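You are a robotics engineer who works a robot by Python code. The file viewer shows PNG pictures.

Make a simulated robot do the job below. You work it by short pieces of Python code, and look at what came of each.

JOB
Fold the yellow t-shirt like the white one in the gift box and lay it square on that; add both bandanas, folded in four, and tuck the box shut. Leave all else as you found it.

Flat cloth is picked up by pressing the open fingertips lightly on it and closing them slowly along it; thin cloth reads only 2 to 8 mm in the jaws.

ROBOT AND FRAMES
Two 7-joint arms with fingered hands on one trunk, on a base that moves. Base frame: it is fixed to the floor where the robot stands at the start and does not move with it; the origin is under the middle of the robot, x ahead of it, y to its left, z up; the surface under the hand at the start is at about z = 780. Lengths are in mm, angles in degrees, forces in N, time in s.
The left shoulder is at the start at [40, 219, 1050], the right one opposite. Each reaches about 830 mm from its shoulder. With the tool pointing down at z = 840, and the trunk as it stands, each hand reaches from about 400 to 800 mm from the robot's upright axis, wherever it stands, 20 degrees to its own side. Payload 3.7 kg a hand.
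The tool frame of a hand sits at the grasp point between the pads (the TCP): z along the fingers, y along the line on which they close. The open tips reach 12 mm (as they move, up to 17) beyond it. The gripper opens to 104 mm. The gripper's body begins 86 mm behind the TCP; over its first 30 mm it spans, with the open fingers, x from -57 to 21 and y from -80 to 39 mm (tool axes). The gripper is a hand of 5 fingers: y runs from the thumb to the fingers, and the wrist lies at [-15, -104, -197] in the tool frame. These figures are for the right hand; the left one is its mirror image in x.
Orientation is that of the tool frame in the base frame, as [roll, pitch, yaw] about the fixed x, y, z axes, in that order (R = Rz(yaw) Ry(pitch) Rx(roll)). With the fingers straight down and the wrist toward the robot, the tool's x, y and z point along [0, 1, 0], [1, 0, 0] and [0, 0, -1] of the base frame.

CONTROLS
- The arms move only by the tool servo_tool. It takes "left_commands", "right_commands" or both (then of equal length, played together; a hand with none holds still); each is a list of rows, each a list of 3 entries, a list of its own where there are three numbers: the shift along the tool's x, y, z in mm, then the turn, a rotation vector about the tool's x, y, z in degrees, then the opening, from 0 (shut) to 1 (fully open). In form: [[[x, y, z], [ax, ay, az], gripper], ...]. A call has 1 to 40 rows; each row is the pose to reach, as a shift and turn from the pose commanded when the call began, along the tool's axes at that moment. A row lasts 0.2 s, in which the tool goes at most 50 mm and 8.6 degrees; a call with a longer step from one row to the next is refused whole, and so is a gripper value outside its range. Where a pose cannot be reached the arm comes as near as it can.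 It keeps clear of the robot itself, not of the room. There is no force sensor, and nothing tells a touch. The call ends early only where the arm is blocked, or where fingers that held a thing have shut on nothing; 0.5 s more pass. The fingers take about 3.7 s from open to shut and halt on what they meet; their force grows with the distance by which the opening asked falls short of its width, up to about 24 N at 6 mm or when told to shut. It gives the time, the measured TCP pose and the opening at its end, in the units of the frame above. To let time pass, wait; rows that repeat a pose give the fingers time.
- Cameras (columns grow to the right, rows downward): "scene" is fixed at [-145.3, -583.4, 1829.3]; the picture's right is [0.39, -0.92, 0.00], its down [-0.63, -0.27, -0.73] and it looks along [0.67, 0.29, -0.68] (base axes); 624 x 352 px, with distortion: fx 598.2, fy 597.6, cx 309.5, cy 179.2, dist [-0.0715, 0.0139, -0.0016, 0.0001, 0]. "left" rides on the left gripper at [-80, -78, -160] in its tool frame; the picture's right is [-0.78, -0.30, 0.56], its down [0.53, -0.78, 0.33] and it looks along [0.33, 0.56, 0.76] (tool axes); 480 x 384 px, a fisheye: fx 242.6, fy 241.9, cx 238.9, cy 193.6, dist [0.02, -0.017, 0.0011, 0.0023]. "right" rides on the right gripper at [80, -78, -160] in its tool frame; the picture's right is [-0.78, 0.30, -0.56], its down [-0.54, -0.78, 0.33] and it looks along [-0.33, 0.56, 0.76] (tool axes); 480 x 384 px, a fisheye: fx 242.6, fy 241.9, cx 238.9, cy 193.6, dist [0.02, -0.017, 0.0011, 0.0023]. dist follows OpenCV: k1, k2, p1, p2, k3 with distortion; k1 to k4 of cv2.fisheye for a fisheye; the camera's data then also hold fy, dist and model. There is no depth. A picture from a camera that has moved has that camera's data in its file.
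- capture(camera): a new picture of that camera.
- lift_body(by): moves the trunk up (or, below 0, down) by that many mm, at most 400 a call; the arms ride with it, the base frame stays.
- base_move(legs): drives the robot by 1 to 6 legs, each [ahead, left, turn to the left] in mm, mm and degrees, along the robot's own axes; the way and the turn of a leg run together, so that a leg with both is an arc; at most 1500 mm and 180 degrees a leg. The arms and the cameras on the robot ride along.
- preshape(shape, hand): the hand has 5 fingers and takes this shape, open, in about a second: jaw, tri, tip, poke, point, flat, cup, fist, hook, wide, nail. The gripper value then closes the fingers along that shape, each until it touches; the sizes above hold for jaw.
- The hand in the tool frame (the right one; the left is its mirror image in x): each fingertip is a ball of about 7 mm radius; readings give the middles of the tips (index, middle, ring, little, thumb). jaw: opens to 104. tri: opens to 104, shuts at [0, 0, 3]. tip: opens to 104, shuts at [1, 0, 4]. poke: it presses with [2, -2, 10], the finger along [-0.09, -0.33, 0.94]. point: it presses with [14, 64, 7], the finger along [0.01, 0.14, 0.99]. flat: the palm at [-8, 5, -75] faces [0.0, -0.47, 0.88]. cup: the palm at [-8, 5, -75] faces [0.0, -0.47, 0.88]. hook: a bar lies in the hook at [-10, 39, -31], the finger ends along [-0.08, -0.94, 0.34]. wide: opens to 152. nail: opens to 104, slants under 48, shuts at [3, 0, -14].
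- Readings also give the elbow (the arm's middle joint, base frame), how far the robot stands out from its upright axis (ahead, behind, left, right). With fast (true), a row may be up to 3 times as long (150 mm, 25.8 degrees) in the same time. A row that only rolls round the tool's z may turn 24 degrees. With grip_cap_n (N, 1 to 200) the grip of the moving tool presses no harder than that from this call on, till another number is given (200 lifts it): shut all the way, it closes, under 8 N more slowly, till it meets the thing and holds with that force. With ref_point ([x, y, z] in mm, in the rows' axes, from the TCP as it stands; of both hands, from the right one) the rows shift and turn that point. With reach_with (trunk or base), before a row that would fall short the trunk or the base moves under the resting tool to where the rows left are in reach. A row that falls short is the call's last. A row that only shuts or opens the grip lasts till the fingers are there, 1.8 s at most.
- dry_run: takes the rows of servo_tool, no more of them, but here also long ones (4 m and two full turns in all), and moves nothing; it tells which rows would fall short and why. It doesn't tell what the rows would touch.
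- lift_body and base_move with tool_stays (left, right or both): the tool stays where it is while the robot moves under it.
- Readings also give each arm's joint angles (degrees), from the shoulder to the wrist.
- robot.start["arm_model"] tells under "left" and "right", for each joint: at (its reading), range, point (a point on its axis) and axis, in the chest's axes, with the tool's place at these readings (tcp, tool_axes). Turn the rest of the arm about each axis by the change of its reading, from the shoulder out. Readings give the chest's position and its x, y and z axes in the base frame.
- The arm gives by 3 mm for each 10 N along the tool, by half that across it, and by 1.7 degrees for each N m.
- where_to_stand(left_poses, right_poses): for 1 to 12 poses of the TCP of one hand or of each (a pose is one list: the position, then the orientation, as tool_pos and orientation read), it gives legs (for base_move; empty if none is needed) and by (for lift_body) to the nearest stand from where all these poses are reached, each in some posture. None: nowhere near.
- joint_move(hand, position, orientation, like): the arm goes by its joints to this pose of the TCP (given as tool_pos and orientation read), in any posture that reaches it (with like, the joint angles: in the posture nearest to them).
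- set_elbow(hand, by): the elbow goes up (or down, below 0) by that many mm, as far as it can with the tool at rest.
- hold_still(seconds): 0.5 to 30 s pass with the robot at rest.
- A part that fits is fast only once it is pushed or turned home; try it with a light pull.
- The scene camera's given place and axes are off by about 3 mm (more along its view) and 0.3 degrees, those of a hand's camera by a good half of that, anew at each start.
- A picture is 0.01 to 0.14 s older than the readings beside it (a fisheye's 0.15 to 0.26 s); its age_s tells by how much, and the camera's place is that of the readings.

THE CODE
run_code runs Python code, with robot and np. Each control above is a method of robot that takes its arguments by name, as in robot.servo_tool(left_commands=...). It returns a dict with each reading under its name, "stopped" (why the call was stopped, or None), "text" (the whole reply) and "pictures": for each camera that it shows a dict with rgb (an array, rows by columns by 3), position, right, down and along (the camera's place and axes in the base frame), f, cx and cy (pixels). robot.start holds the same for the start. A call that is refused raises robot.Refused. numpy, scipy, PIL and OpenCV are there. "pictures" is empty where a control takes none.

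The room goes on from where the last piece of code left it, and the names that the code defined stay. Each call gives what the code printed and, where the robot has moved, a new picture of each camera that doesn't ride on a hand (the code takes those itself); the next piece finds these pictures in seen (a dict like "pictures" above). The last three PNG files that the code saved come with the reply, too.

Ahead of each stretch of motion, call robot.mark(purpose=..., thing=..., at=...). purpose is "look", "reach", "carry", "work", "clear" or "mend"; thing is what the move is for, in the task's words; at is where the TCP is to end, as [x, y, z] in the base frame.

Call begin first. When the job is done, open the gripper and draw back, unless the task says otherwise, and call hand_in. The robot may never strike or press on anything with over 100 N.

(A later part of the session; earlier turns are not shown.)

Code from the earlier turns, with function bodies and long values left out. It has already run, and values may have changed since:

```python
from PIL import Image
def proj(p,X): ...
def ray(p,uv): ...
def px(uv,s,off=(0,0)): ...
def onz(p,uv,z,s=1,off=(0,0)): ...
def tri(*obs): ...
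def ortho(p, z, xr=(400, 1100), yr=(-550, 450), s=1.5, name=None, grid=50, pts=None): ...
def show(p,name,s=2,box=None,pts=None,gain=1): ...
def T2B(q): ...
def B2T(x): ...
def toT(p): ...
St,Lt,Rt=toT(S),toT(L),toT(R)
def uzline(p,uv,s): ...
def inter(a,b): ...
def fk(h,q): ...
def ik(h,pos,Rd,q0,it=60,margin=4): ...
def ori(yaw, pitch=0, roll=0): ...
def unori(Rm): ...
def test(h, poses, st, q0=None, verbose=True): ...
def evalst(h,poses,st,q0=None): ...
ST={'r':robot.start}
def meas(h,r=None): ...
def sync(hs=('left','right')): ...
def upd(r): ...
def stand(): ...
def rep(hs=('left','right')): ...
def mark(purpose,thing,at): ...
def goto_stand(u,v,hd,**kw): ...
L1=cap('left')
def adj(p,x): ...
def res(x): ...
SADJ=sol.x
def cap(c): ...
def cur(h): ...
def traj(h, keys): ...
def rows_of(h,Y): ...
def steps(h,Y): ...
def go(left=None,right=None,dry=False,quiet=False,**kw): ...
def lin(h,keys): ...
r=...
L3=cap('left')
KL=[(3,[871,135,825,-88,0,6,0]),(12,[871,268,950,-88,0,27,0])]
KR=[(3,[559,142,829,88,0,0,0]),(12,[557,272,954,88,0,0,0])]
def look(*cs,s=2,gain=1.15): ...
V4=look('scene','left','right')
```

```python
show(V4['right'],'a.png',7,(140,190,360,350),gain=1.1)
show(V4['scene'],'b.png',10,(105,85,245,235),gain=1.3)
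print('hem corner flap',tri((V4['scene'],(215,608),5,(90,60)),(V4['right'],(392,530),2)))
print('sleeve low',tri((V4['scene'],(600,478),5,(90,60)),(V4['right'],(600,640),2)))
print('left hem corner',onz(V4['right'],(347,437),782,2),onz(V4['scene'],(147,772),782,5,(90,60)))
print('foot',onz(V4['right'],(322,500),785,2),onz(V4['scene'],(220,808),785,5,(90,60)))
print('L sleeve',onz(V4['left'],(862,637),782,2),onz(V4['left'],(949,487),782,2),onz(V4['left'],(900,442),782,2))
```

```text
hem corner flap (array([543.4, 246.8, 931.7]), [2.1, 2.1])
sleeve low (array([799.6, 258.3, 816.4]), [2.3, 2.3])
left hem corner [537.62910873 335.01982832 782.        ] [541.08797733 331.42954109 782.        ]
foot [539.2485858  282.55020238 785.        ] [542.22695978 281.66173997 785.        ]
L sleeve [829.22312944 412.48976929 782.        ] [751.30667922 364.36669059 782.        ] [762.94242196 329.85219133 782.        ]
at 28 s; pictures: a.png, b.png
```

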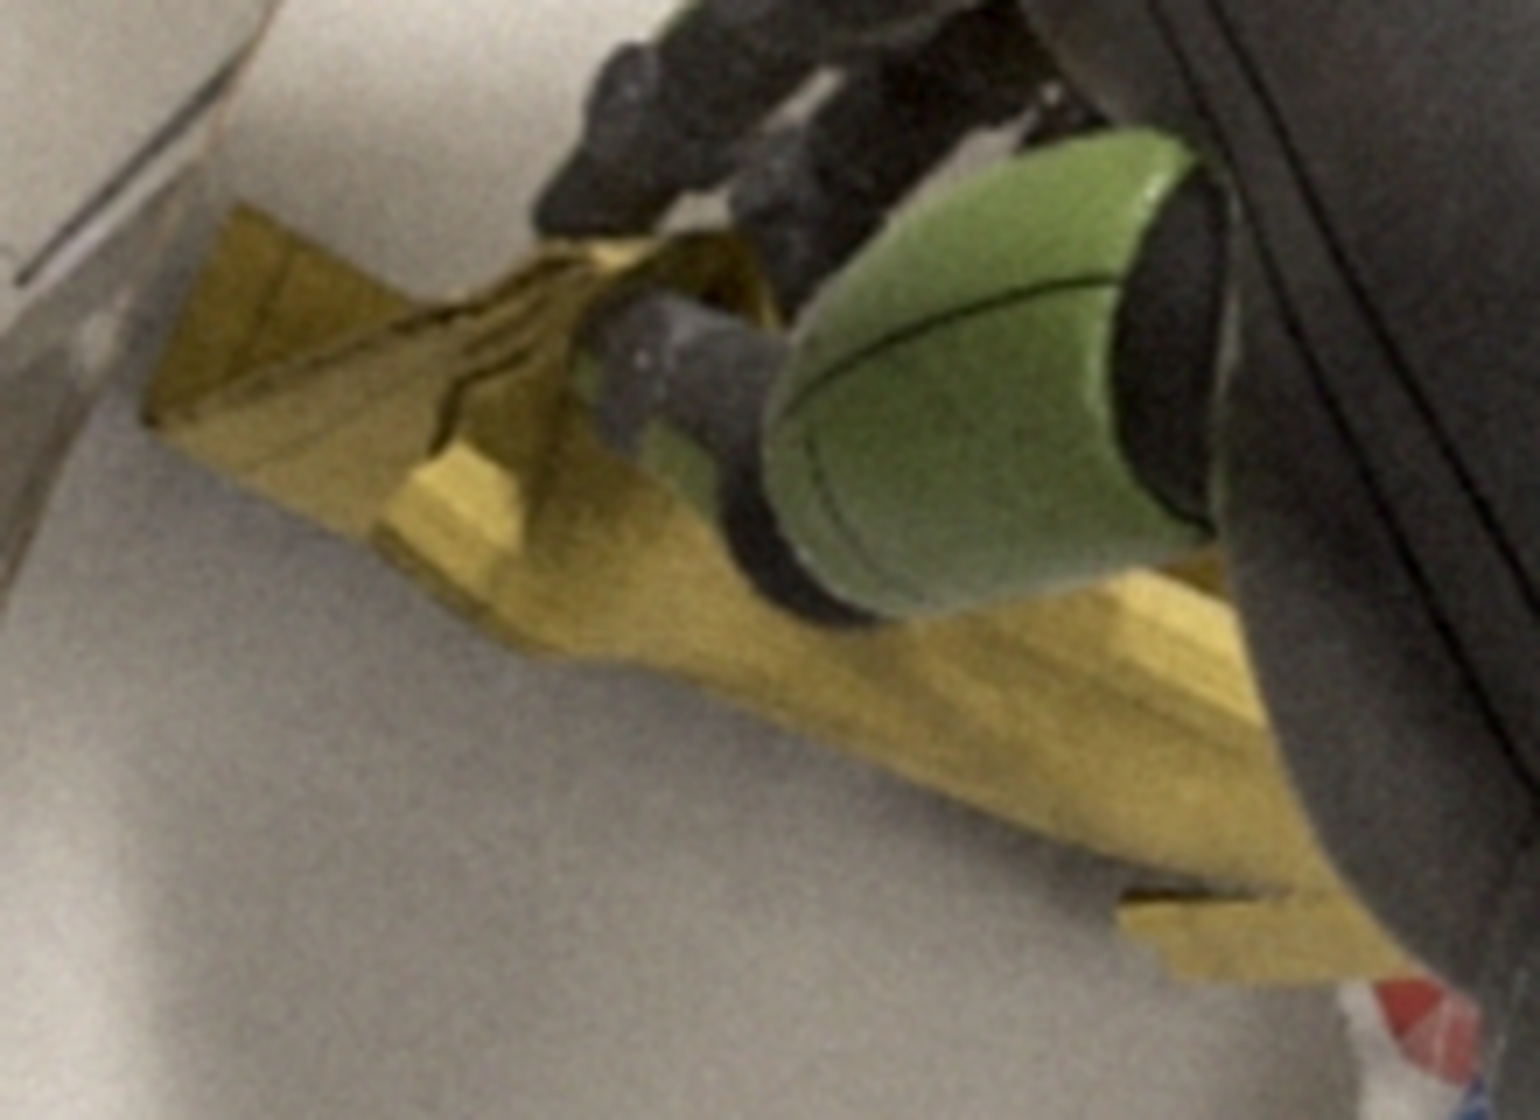

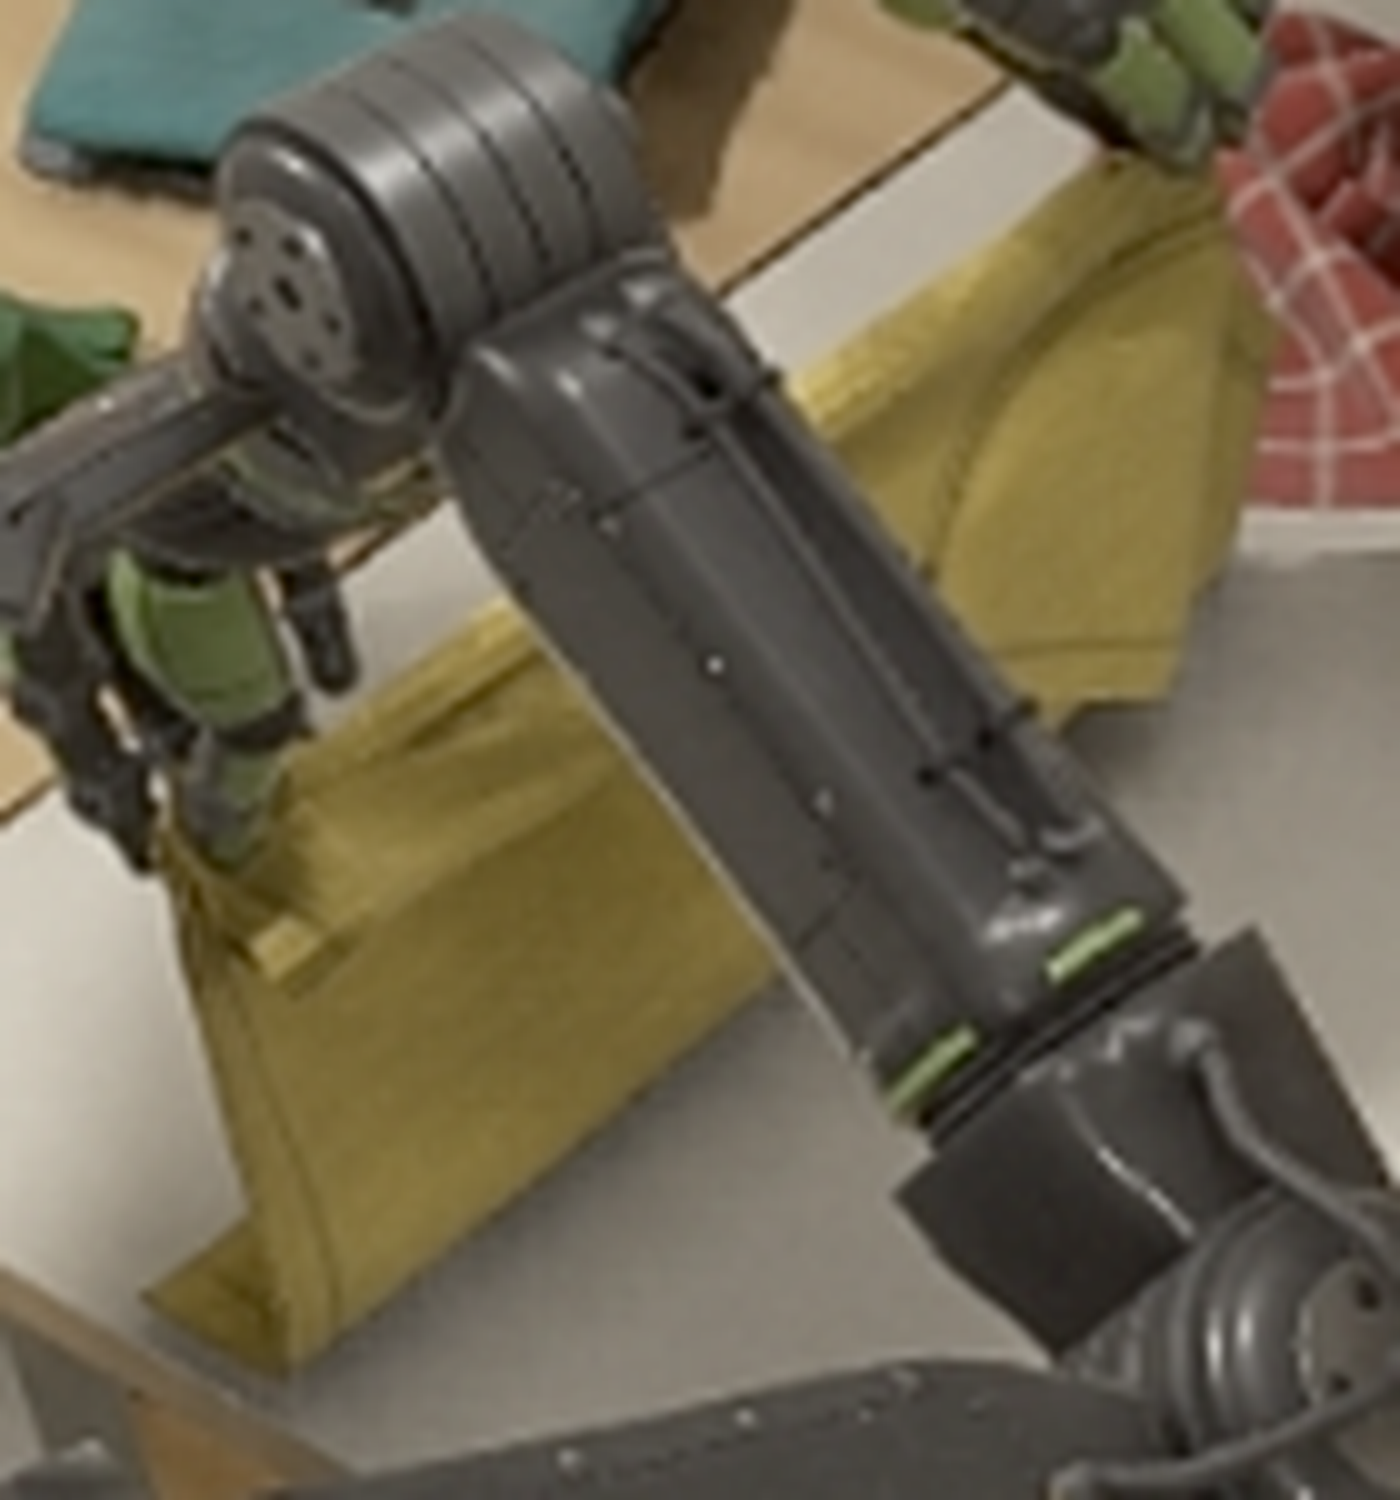

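```python
KL=[(5,[871,212,892,-88,-5,18,0]),(10,[871,152,830,-88,-12,8,0]),(15,[871,103,797,-88,-15,4,0])]
KR=[(5,[557,212,890,83,20,0,0]),(10,[557,155,822,78,33,0,0]),(15,[557,103,801,80,25,0,0])]
go(KL,KR,dry=True)
test('right',[k[1] for k in KR],stand(),np.array(ST['r']['right_joint angles']))
mark('work','yellow t-shirt',(871,105,797))
go(KL,KR)
V5=look('scene','left','right')
```

```text
{'left': (np.float64(19.3), np.float64(2.8)), 'right': (np.float64(20.9), np.float64(4.8))}
every row is in reach
left fingertips at the last pose, as now bent (base frame): [[873.0, -65.0, 792.0], [885.0, -65.0, 794.0], [902.0, -64.0, 799.0], [914.0, -70.0, 811.0], [875.0, -51.0, 798.0]]
right fingertips at the last pose, as now bent (base frame): [[559.0, 15.0, 802.0], [579.0, 6.0, 803.0], [592.0, -5.0, 803.0], [606.0, -13.0, 815.0], [564.0, 0.0, 800.0]]
right [557, 212, 890, 83, 20, 0, 0] err 0.0 [ 41.  25. -50. 122.  79. -69. -24.] elbow [ 398. -160.  898.] wrist [ 552.   46. 1040.]
right [557, 155, 822, 78, 33, 0, 0] err 0.0 [ 21.  37. -42. 117.  95. -54. -54.] elbow [ 290. -196.  874.] wrist [531. -39. 930.]
right [557, 103, 801, 80, 25, 0, 0] err 0.0 [ 24.  42. -41. 114.  97. -60. -57.] elbow [ 288. -218.  894.] wrist [541. -75. 936.]
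t 32.2 stopped None stand [ 249.5  227.9  -14.9 1108.5]
  left [870.7 105.  797.9] [-88.  -14.8   4.1] w 4.3 | meas-cmd [-0.3  2.   0.9] q [ 80   3 -86  32  96 -65 -50] elb [ 643.  343. 1055.]
  right [556.2 106.  802.7] [80.1 25.   0.1] w 3.3 | meas-cmd [-0.8  3.   1.7] q [ 23  40 -40 116  94 -61 -54] elb [ 289. -216.  886.]
  wall 56s
at 32 s; pictures: scene, scene_z.png, left.png, right.png
```

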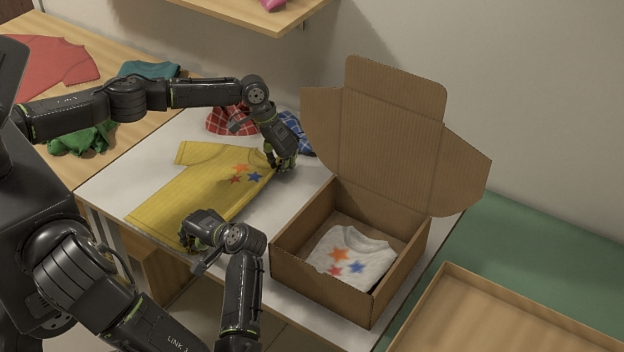

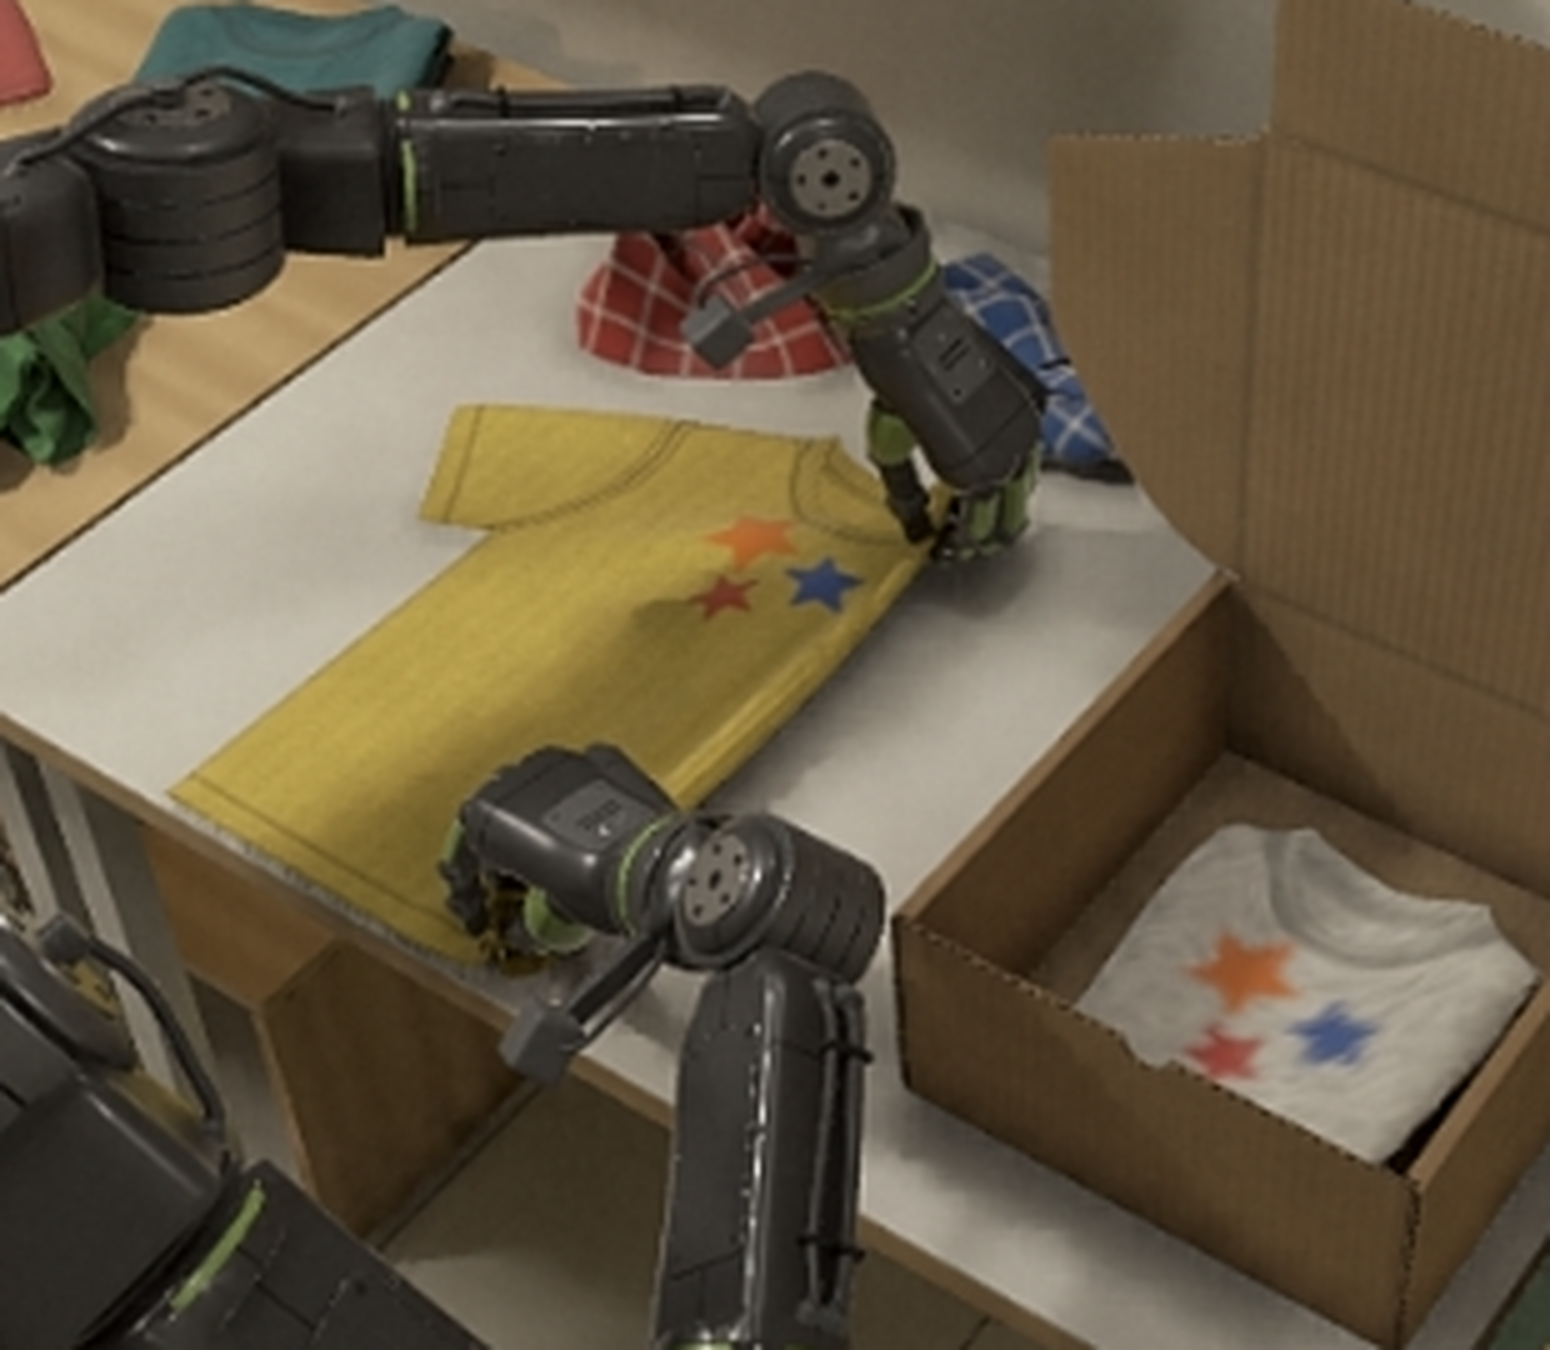

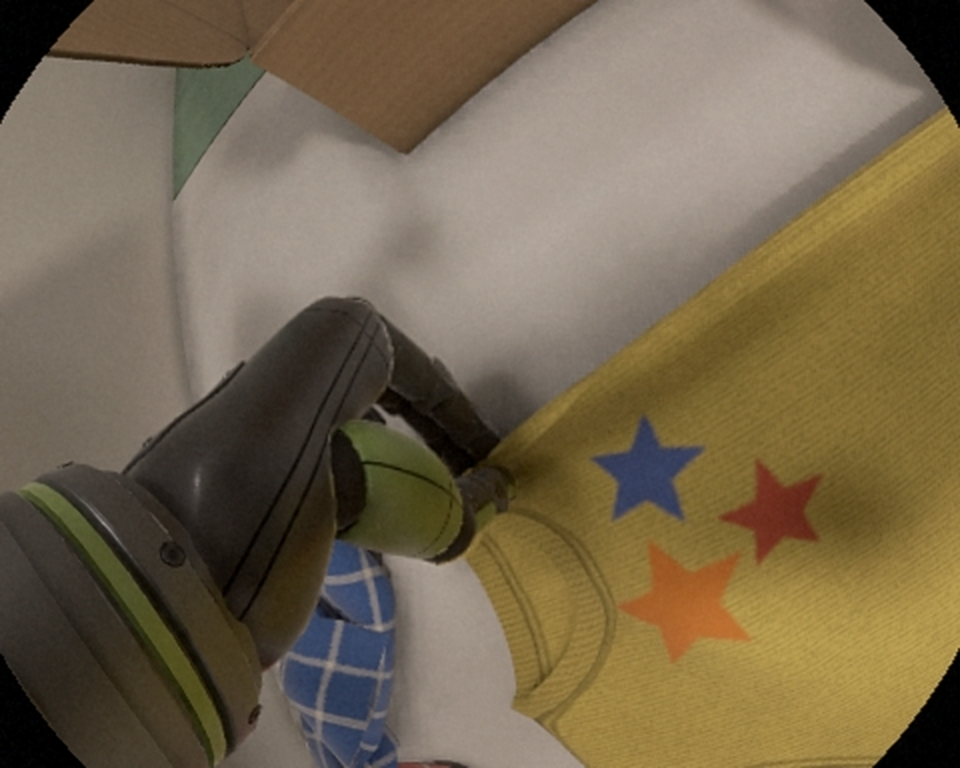

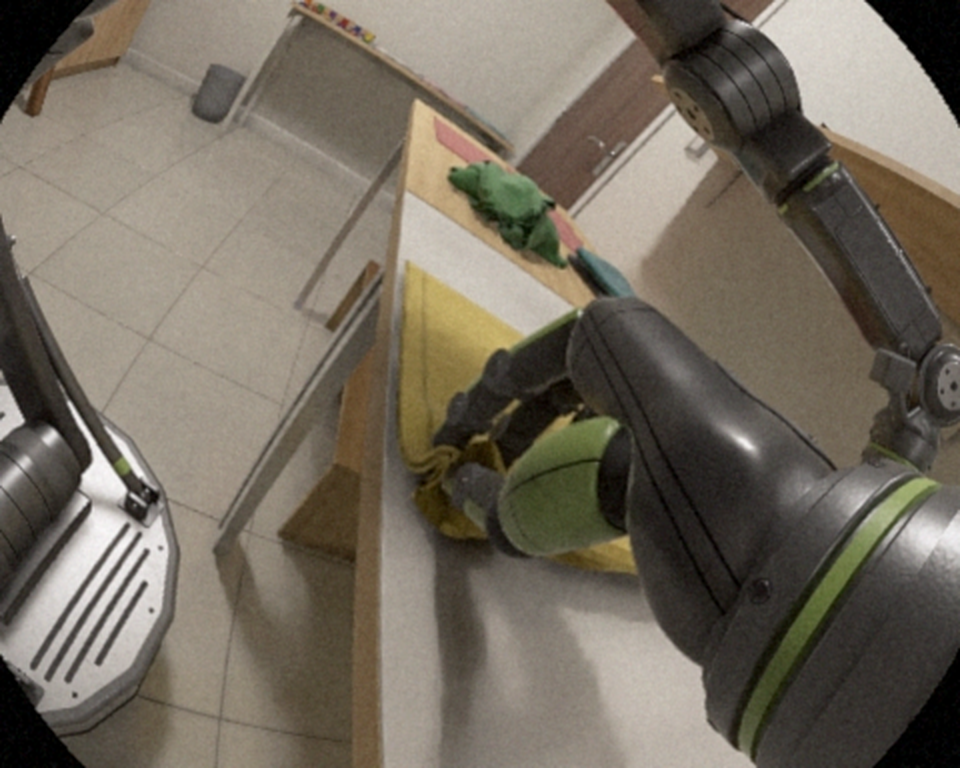

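```python
show(V5['right'],'a.png',9,(180,195,340,310),gain=1.5)
show(V5['scene'],'b.png',12,(160,160,290,270),gain=1.3)
ortho(V5['left'],786,(560,980),(20,380),2.5,'o1.png',grid=20);
```

```text
at 32 s; pictures: a.png, b.png, o1.png
```

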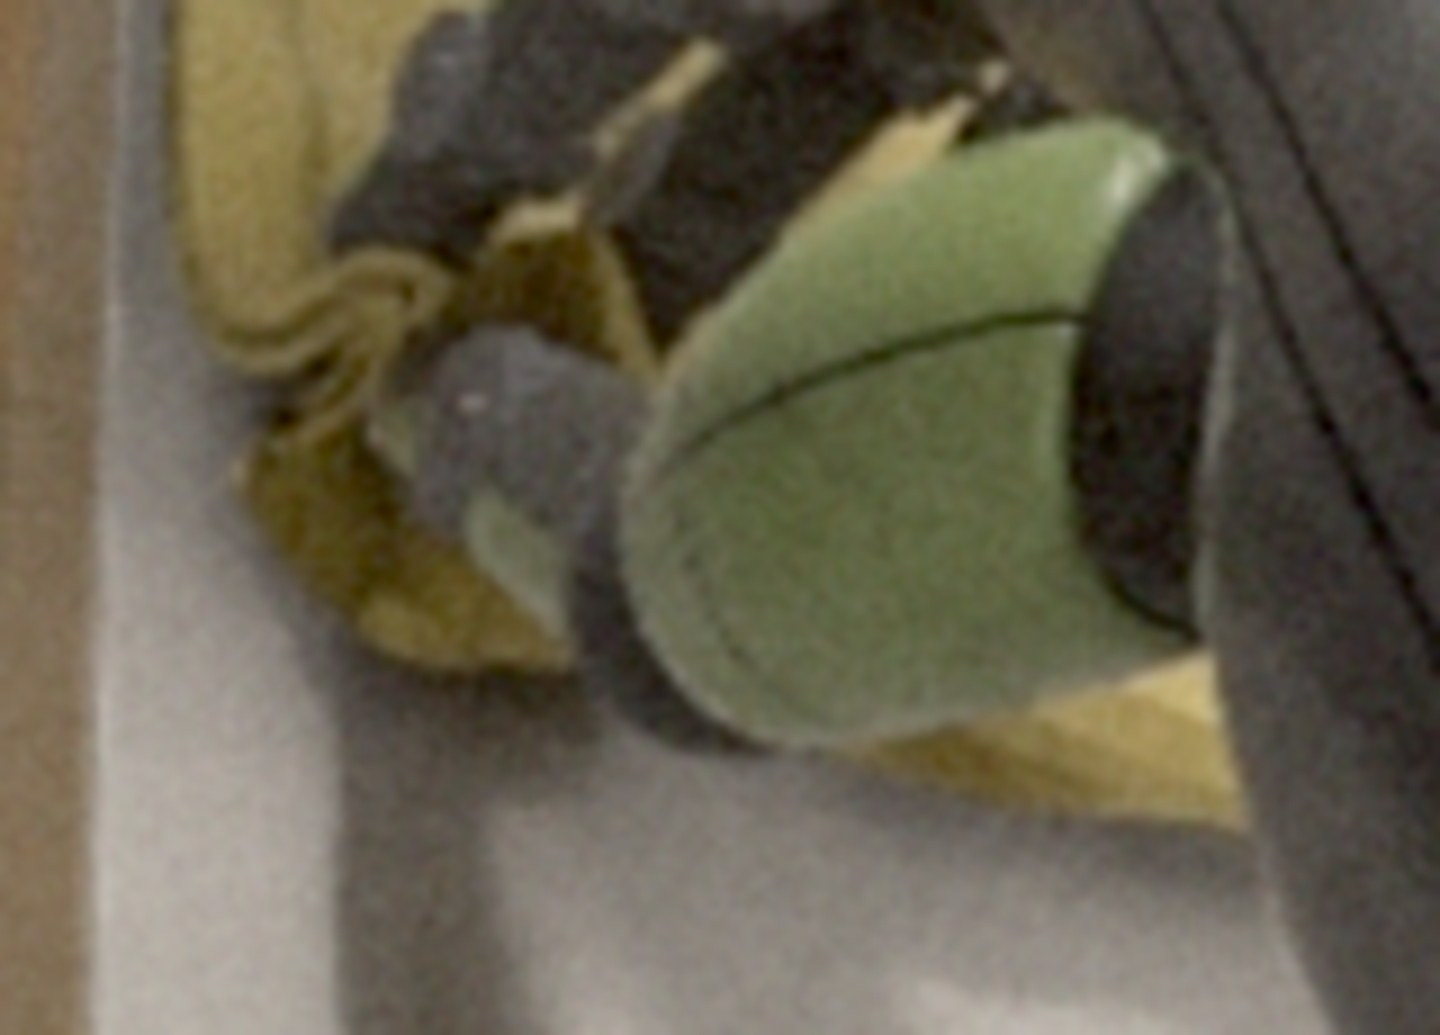

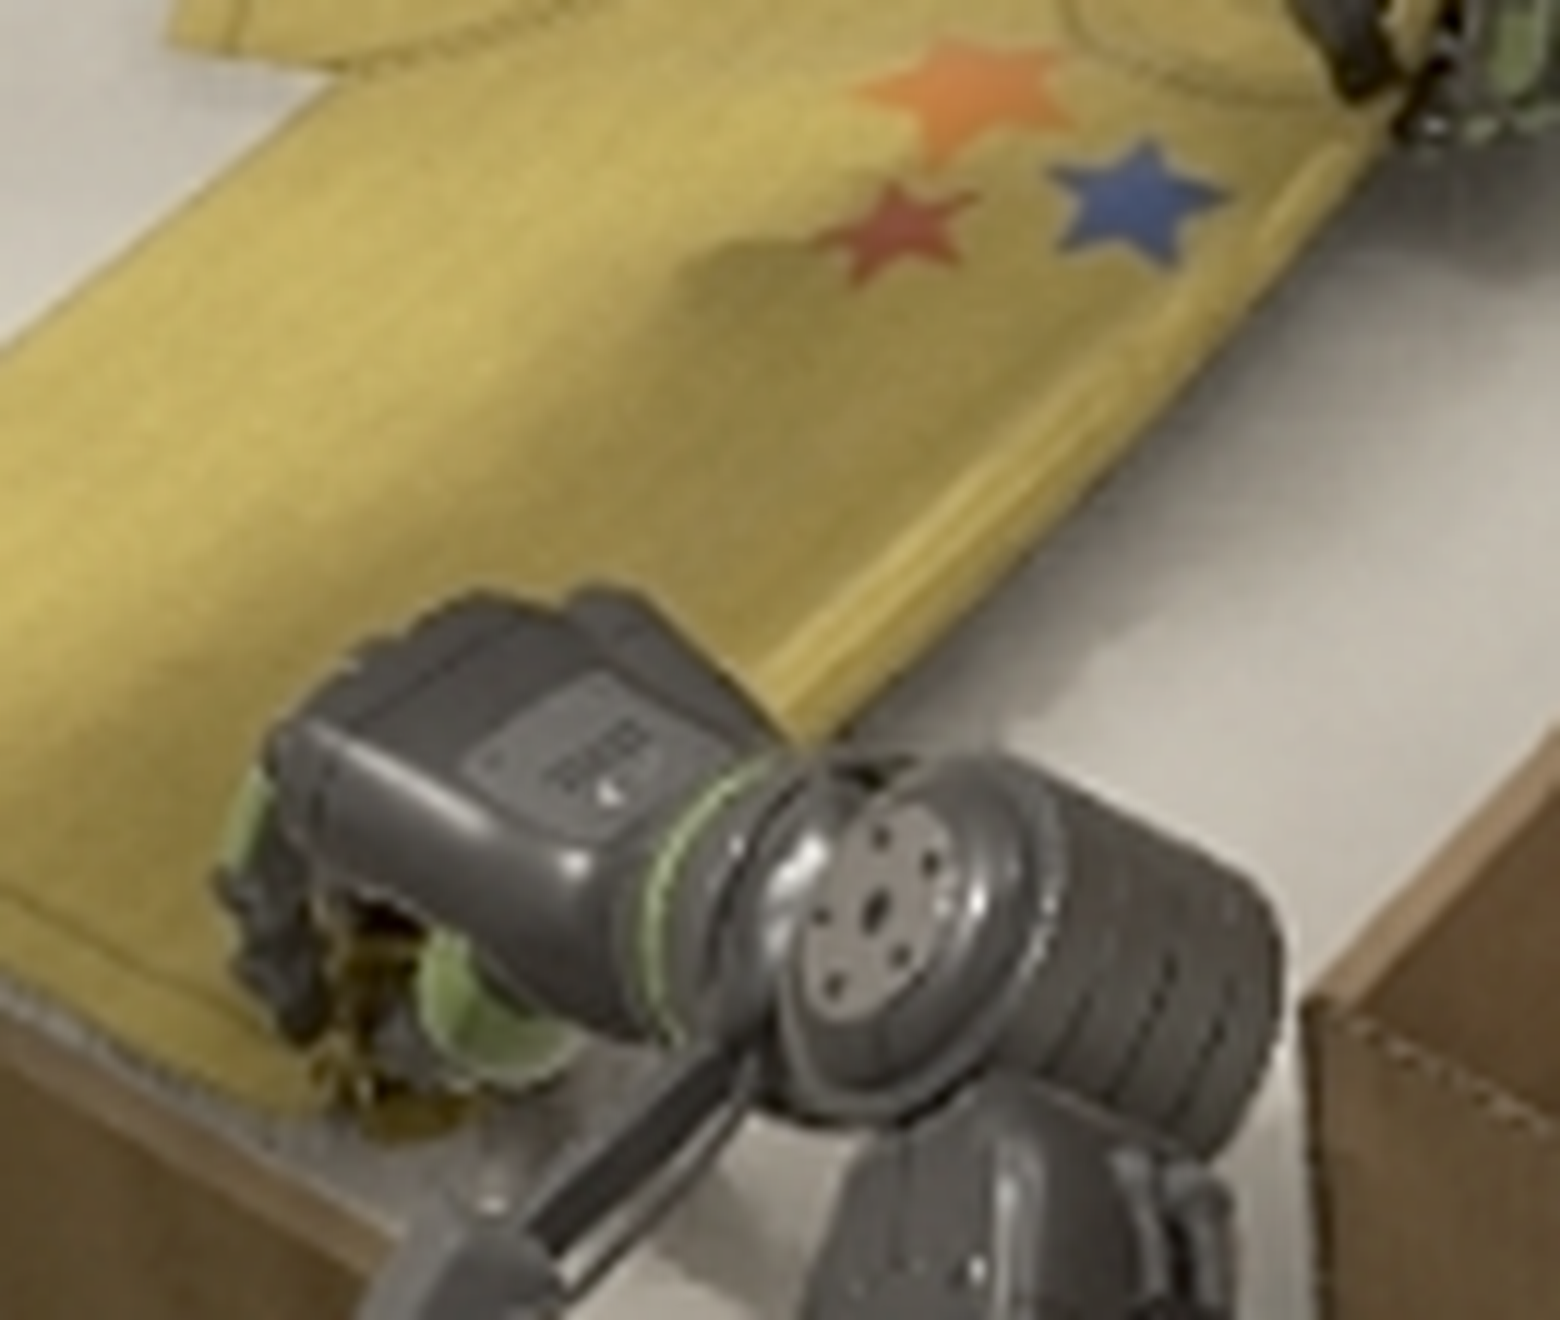

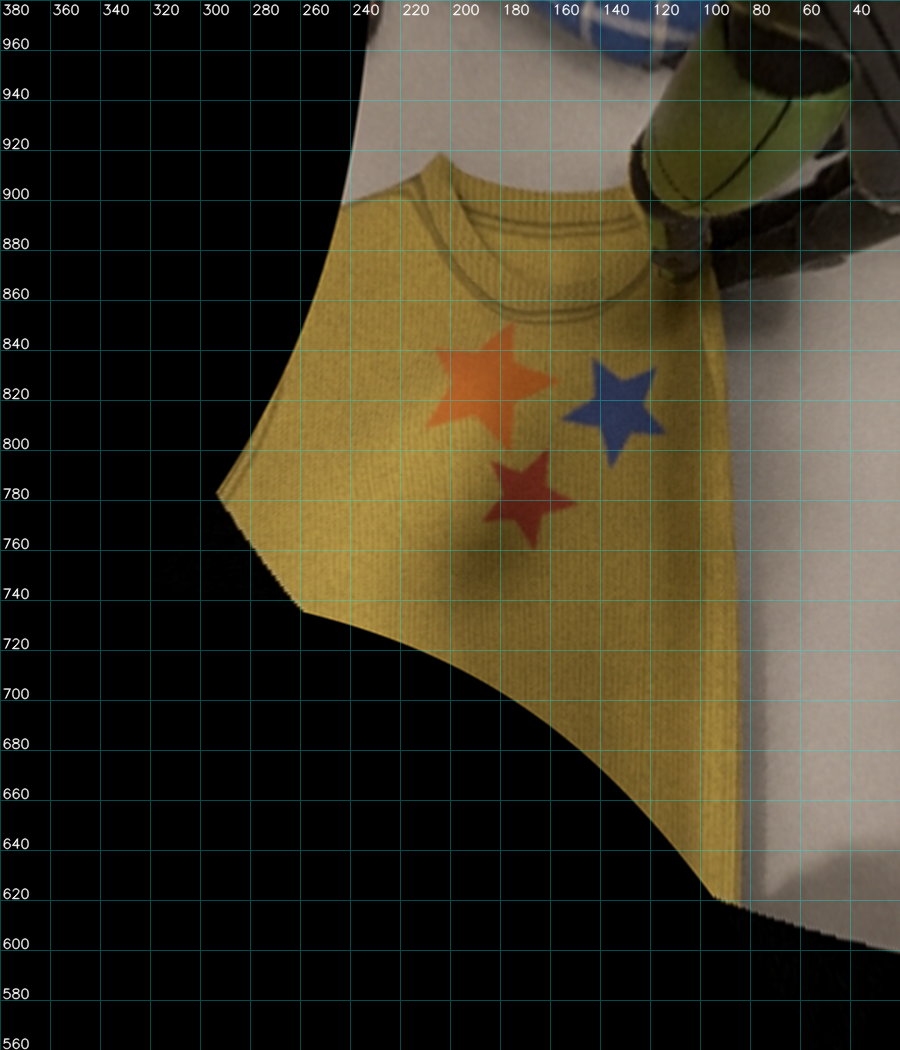

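```python
KL=[(5,[871,83,796,-86,-15,4,0])]
KR=[(5,[557,80,799,80,15,0,0])]
mark('work','yellow t-shirt',(871,85,797))
go(KL,KR)
p=cap('right'); show(p,'a.png',7,(180,195,340,310),gain=1.5)
```

```text
t 33.9 stopped None stand [ 249.5  227.9  -14.9 1108.5]
  left [871.1  85.3 797.1] [-85.9 -15.    3.7] w 4.3 | meas-cmd [0.1 2.3 1.1] q [ 80  -4 -85  20  96 -66 -53] elb [ 631.  304. 1057.]
  right [555.8  82.6 800.5] [80.  15.   0.1] w 3.3 | meas-cmd [-1.2  2.6  1.5] q [ 29  42 -43 118  88 -67 -46] elb [ 305. -227.  902.]
  wall 26s
at 34 s; pictures: scene, a.png
```

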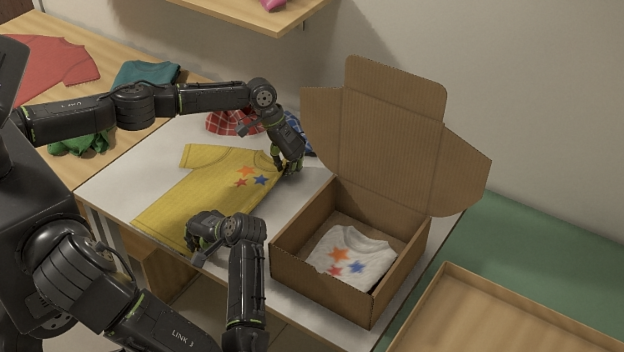

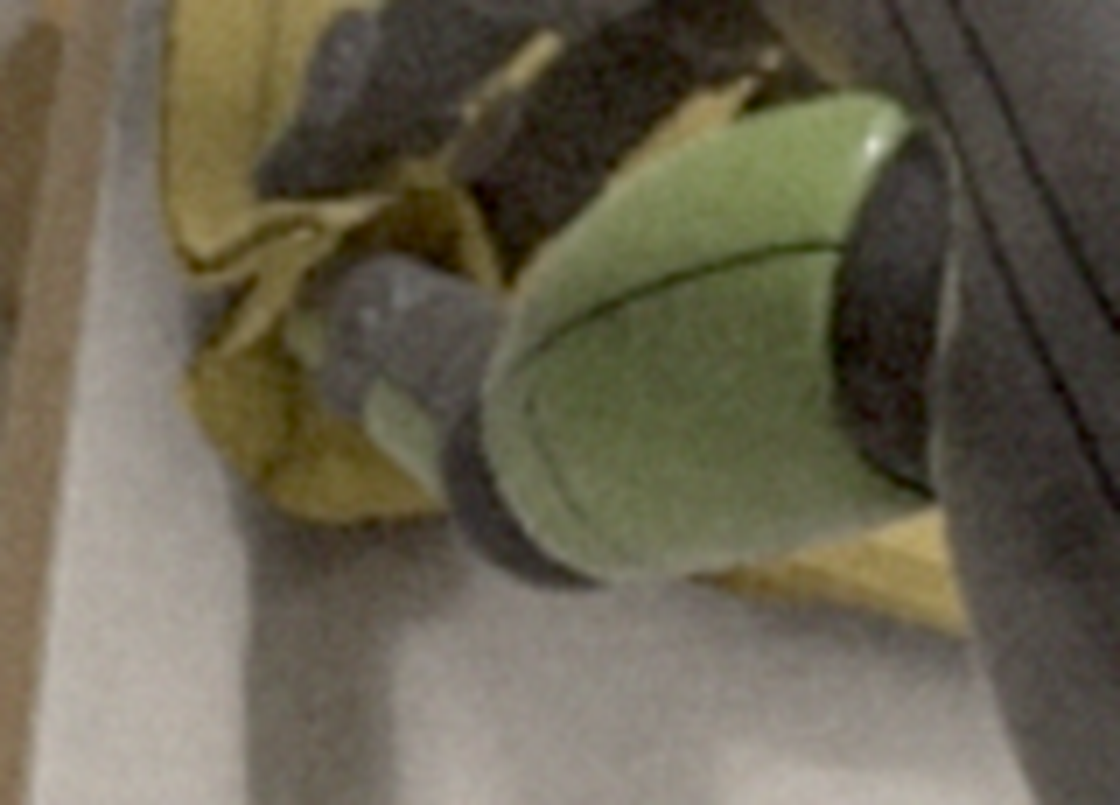

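```python
KL=[(2,[871,82,800,-86,-15,4,.12]),(6,[871,76,806,-86,-12,4,.4]),(9,[870,85,850,-87,-5,4,.4]),(13,[868,170,875,-88,0,3,.4])]
KR=[(2,[557,79,804,80,15,0,.12]),(6,[557,72,813,80,12,0,.4]),(9,[557,82,855,83,6,0,.4]),(13,[560,170,875,88,0,0,.4])]
mark('clear','yellow t-shirt',(868,170,875))
go(KL,KR)
V6=look('scene','left','right')
ortho(V6['scene'],785,(500,980),(-20,440),2.2,'o1.png',grid=20);
```

```text
t 37.6 stopped None stand [ 249.5  227.9  -14.9 1108.6]
  left [867.2 172.8 875.6] [-87.9  -0.1   2.9] w 40.9 | meas-cmd [-0.8  2.8  0.6] q [ 82  28 -80  61 104 -63 -47] elb [ 653.  479. 1070.]
  right [558.3 172.7 875.6] [88.2 -0.1  0.1] w 40.6 | meas-cmd [-1.7  2.7  0.6] q [ 52  21 -56 119  78 -86 -20] elb [ 443. -157.  934.]
  wall 30s
at 38 s; pictures: scene, left.png, right.png, o1.png
```

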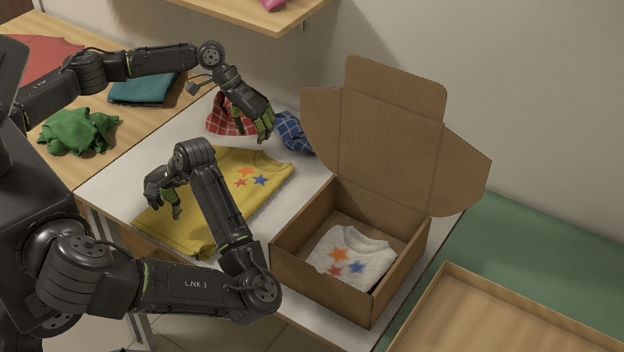

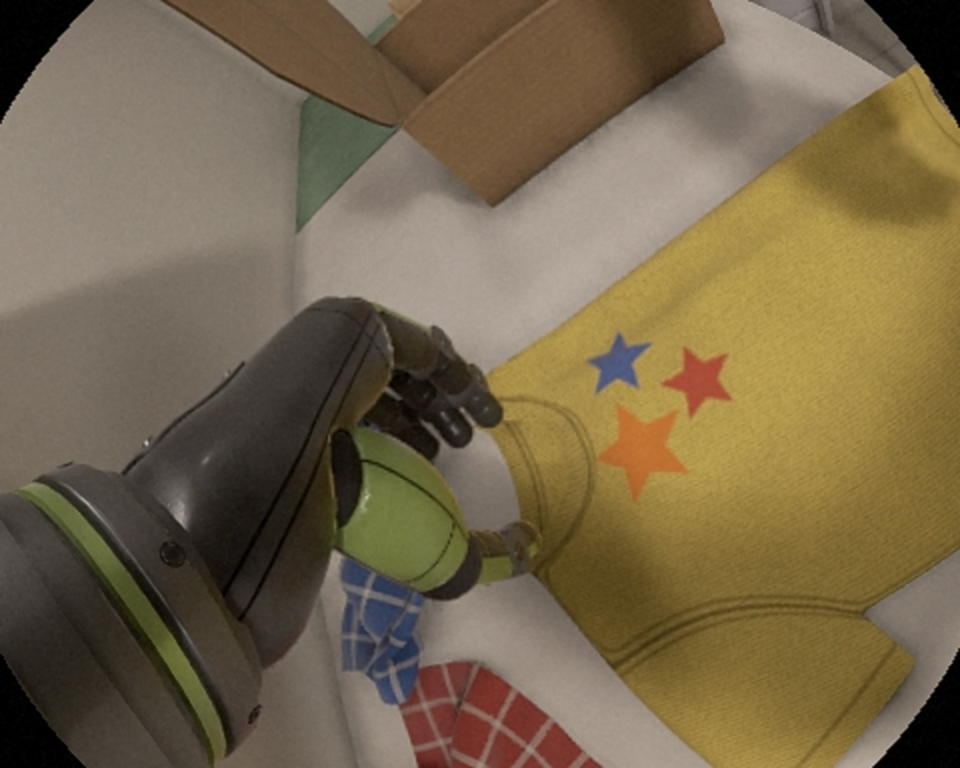

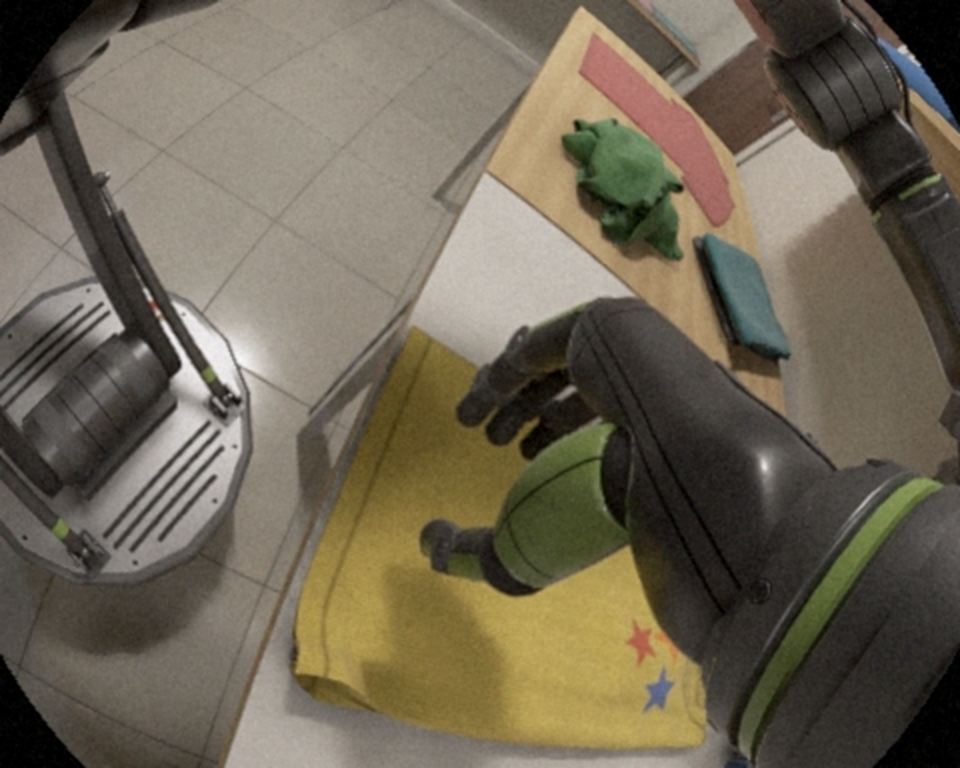

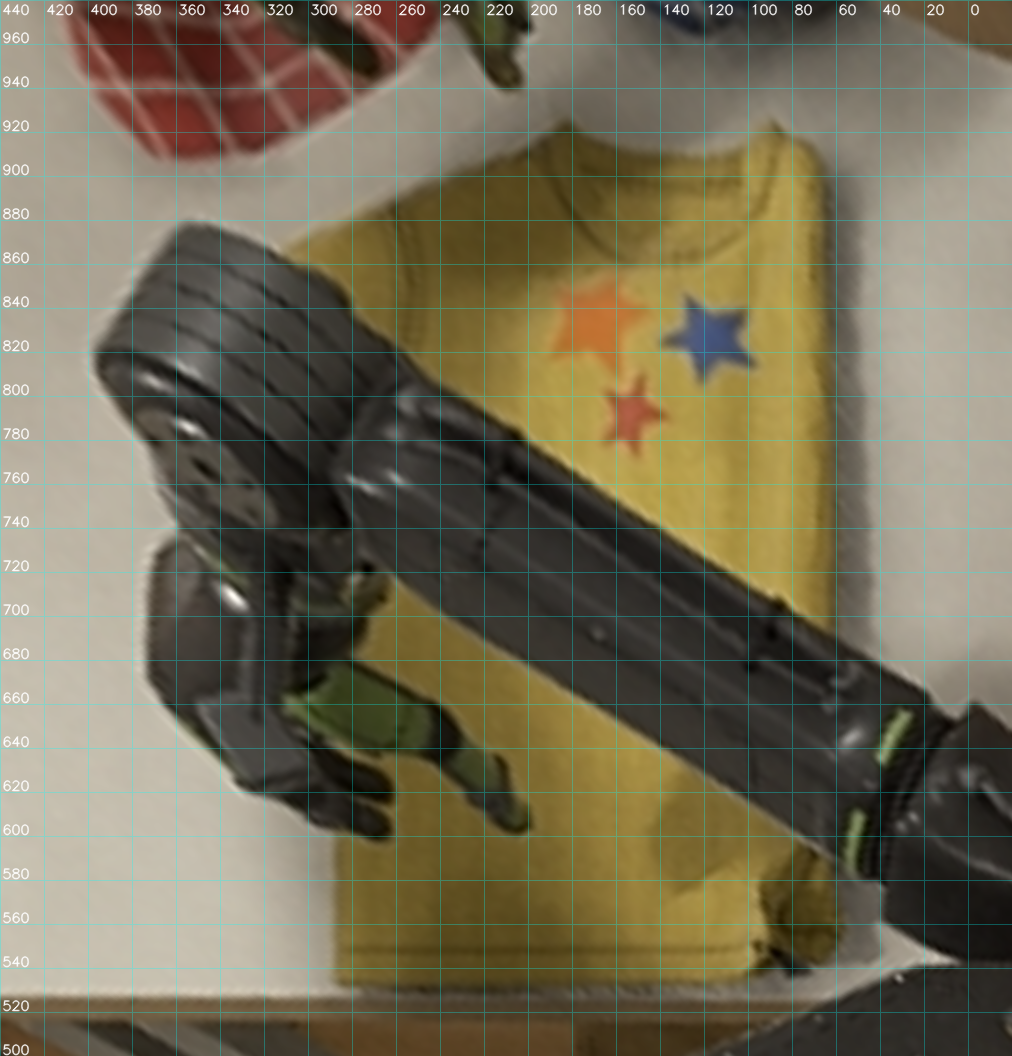

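```python
show(V6['right'],'a.png',10,(130,290,250,384),gain=1.4)
o1=ortho(V6['left'],788,(500,960),(20,400),2.1,grid=20);o2=ortho(V6['right'],788,(500,960),(20,400),2.1,grid=20)
Image.fromarray(np.hstack([o1,o2])).save('o1.png')
print('blue',tri((V6['left'],(619,363),2),(V6['right'],(658,690),2)))
print('red',tri((V6['left'],(699,381),2),(V6['right'],(640,641),2)))
```

```text
blue (array([812., 118., 799.]), [0.6, 0.6])
red (array([779.5, 152. , 797.4]), [0.4, 0.4])
at 38 s; pictures: a.png, o1.png
```

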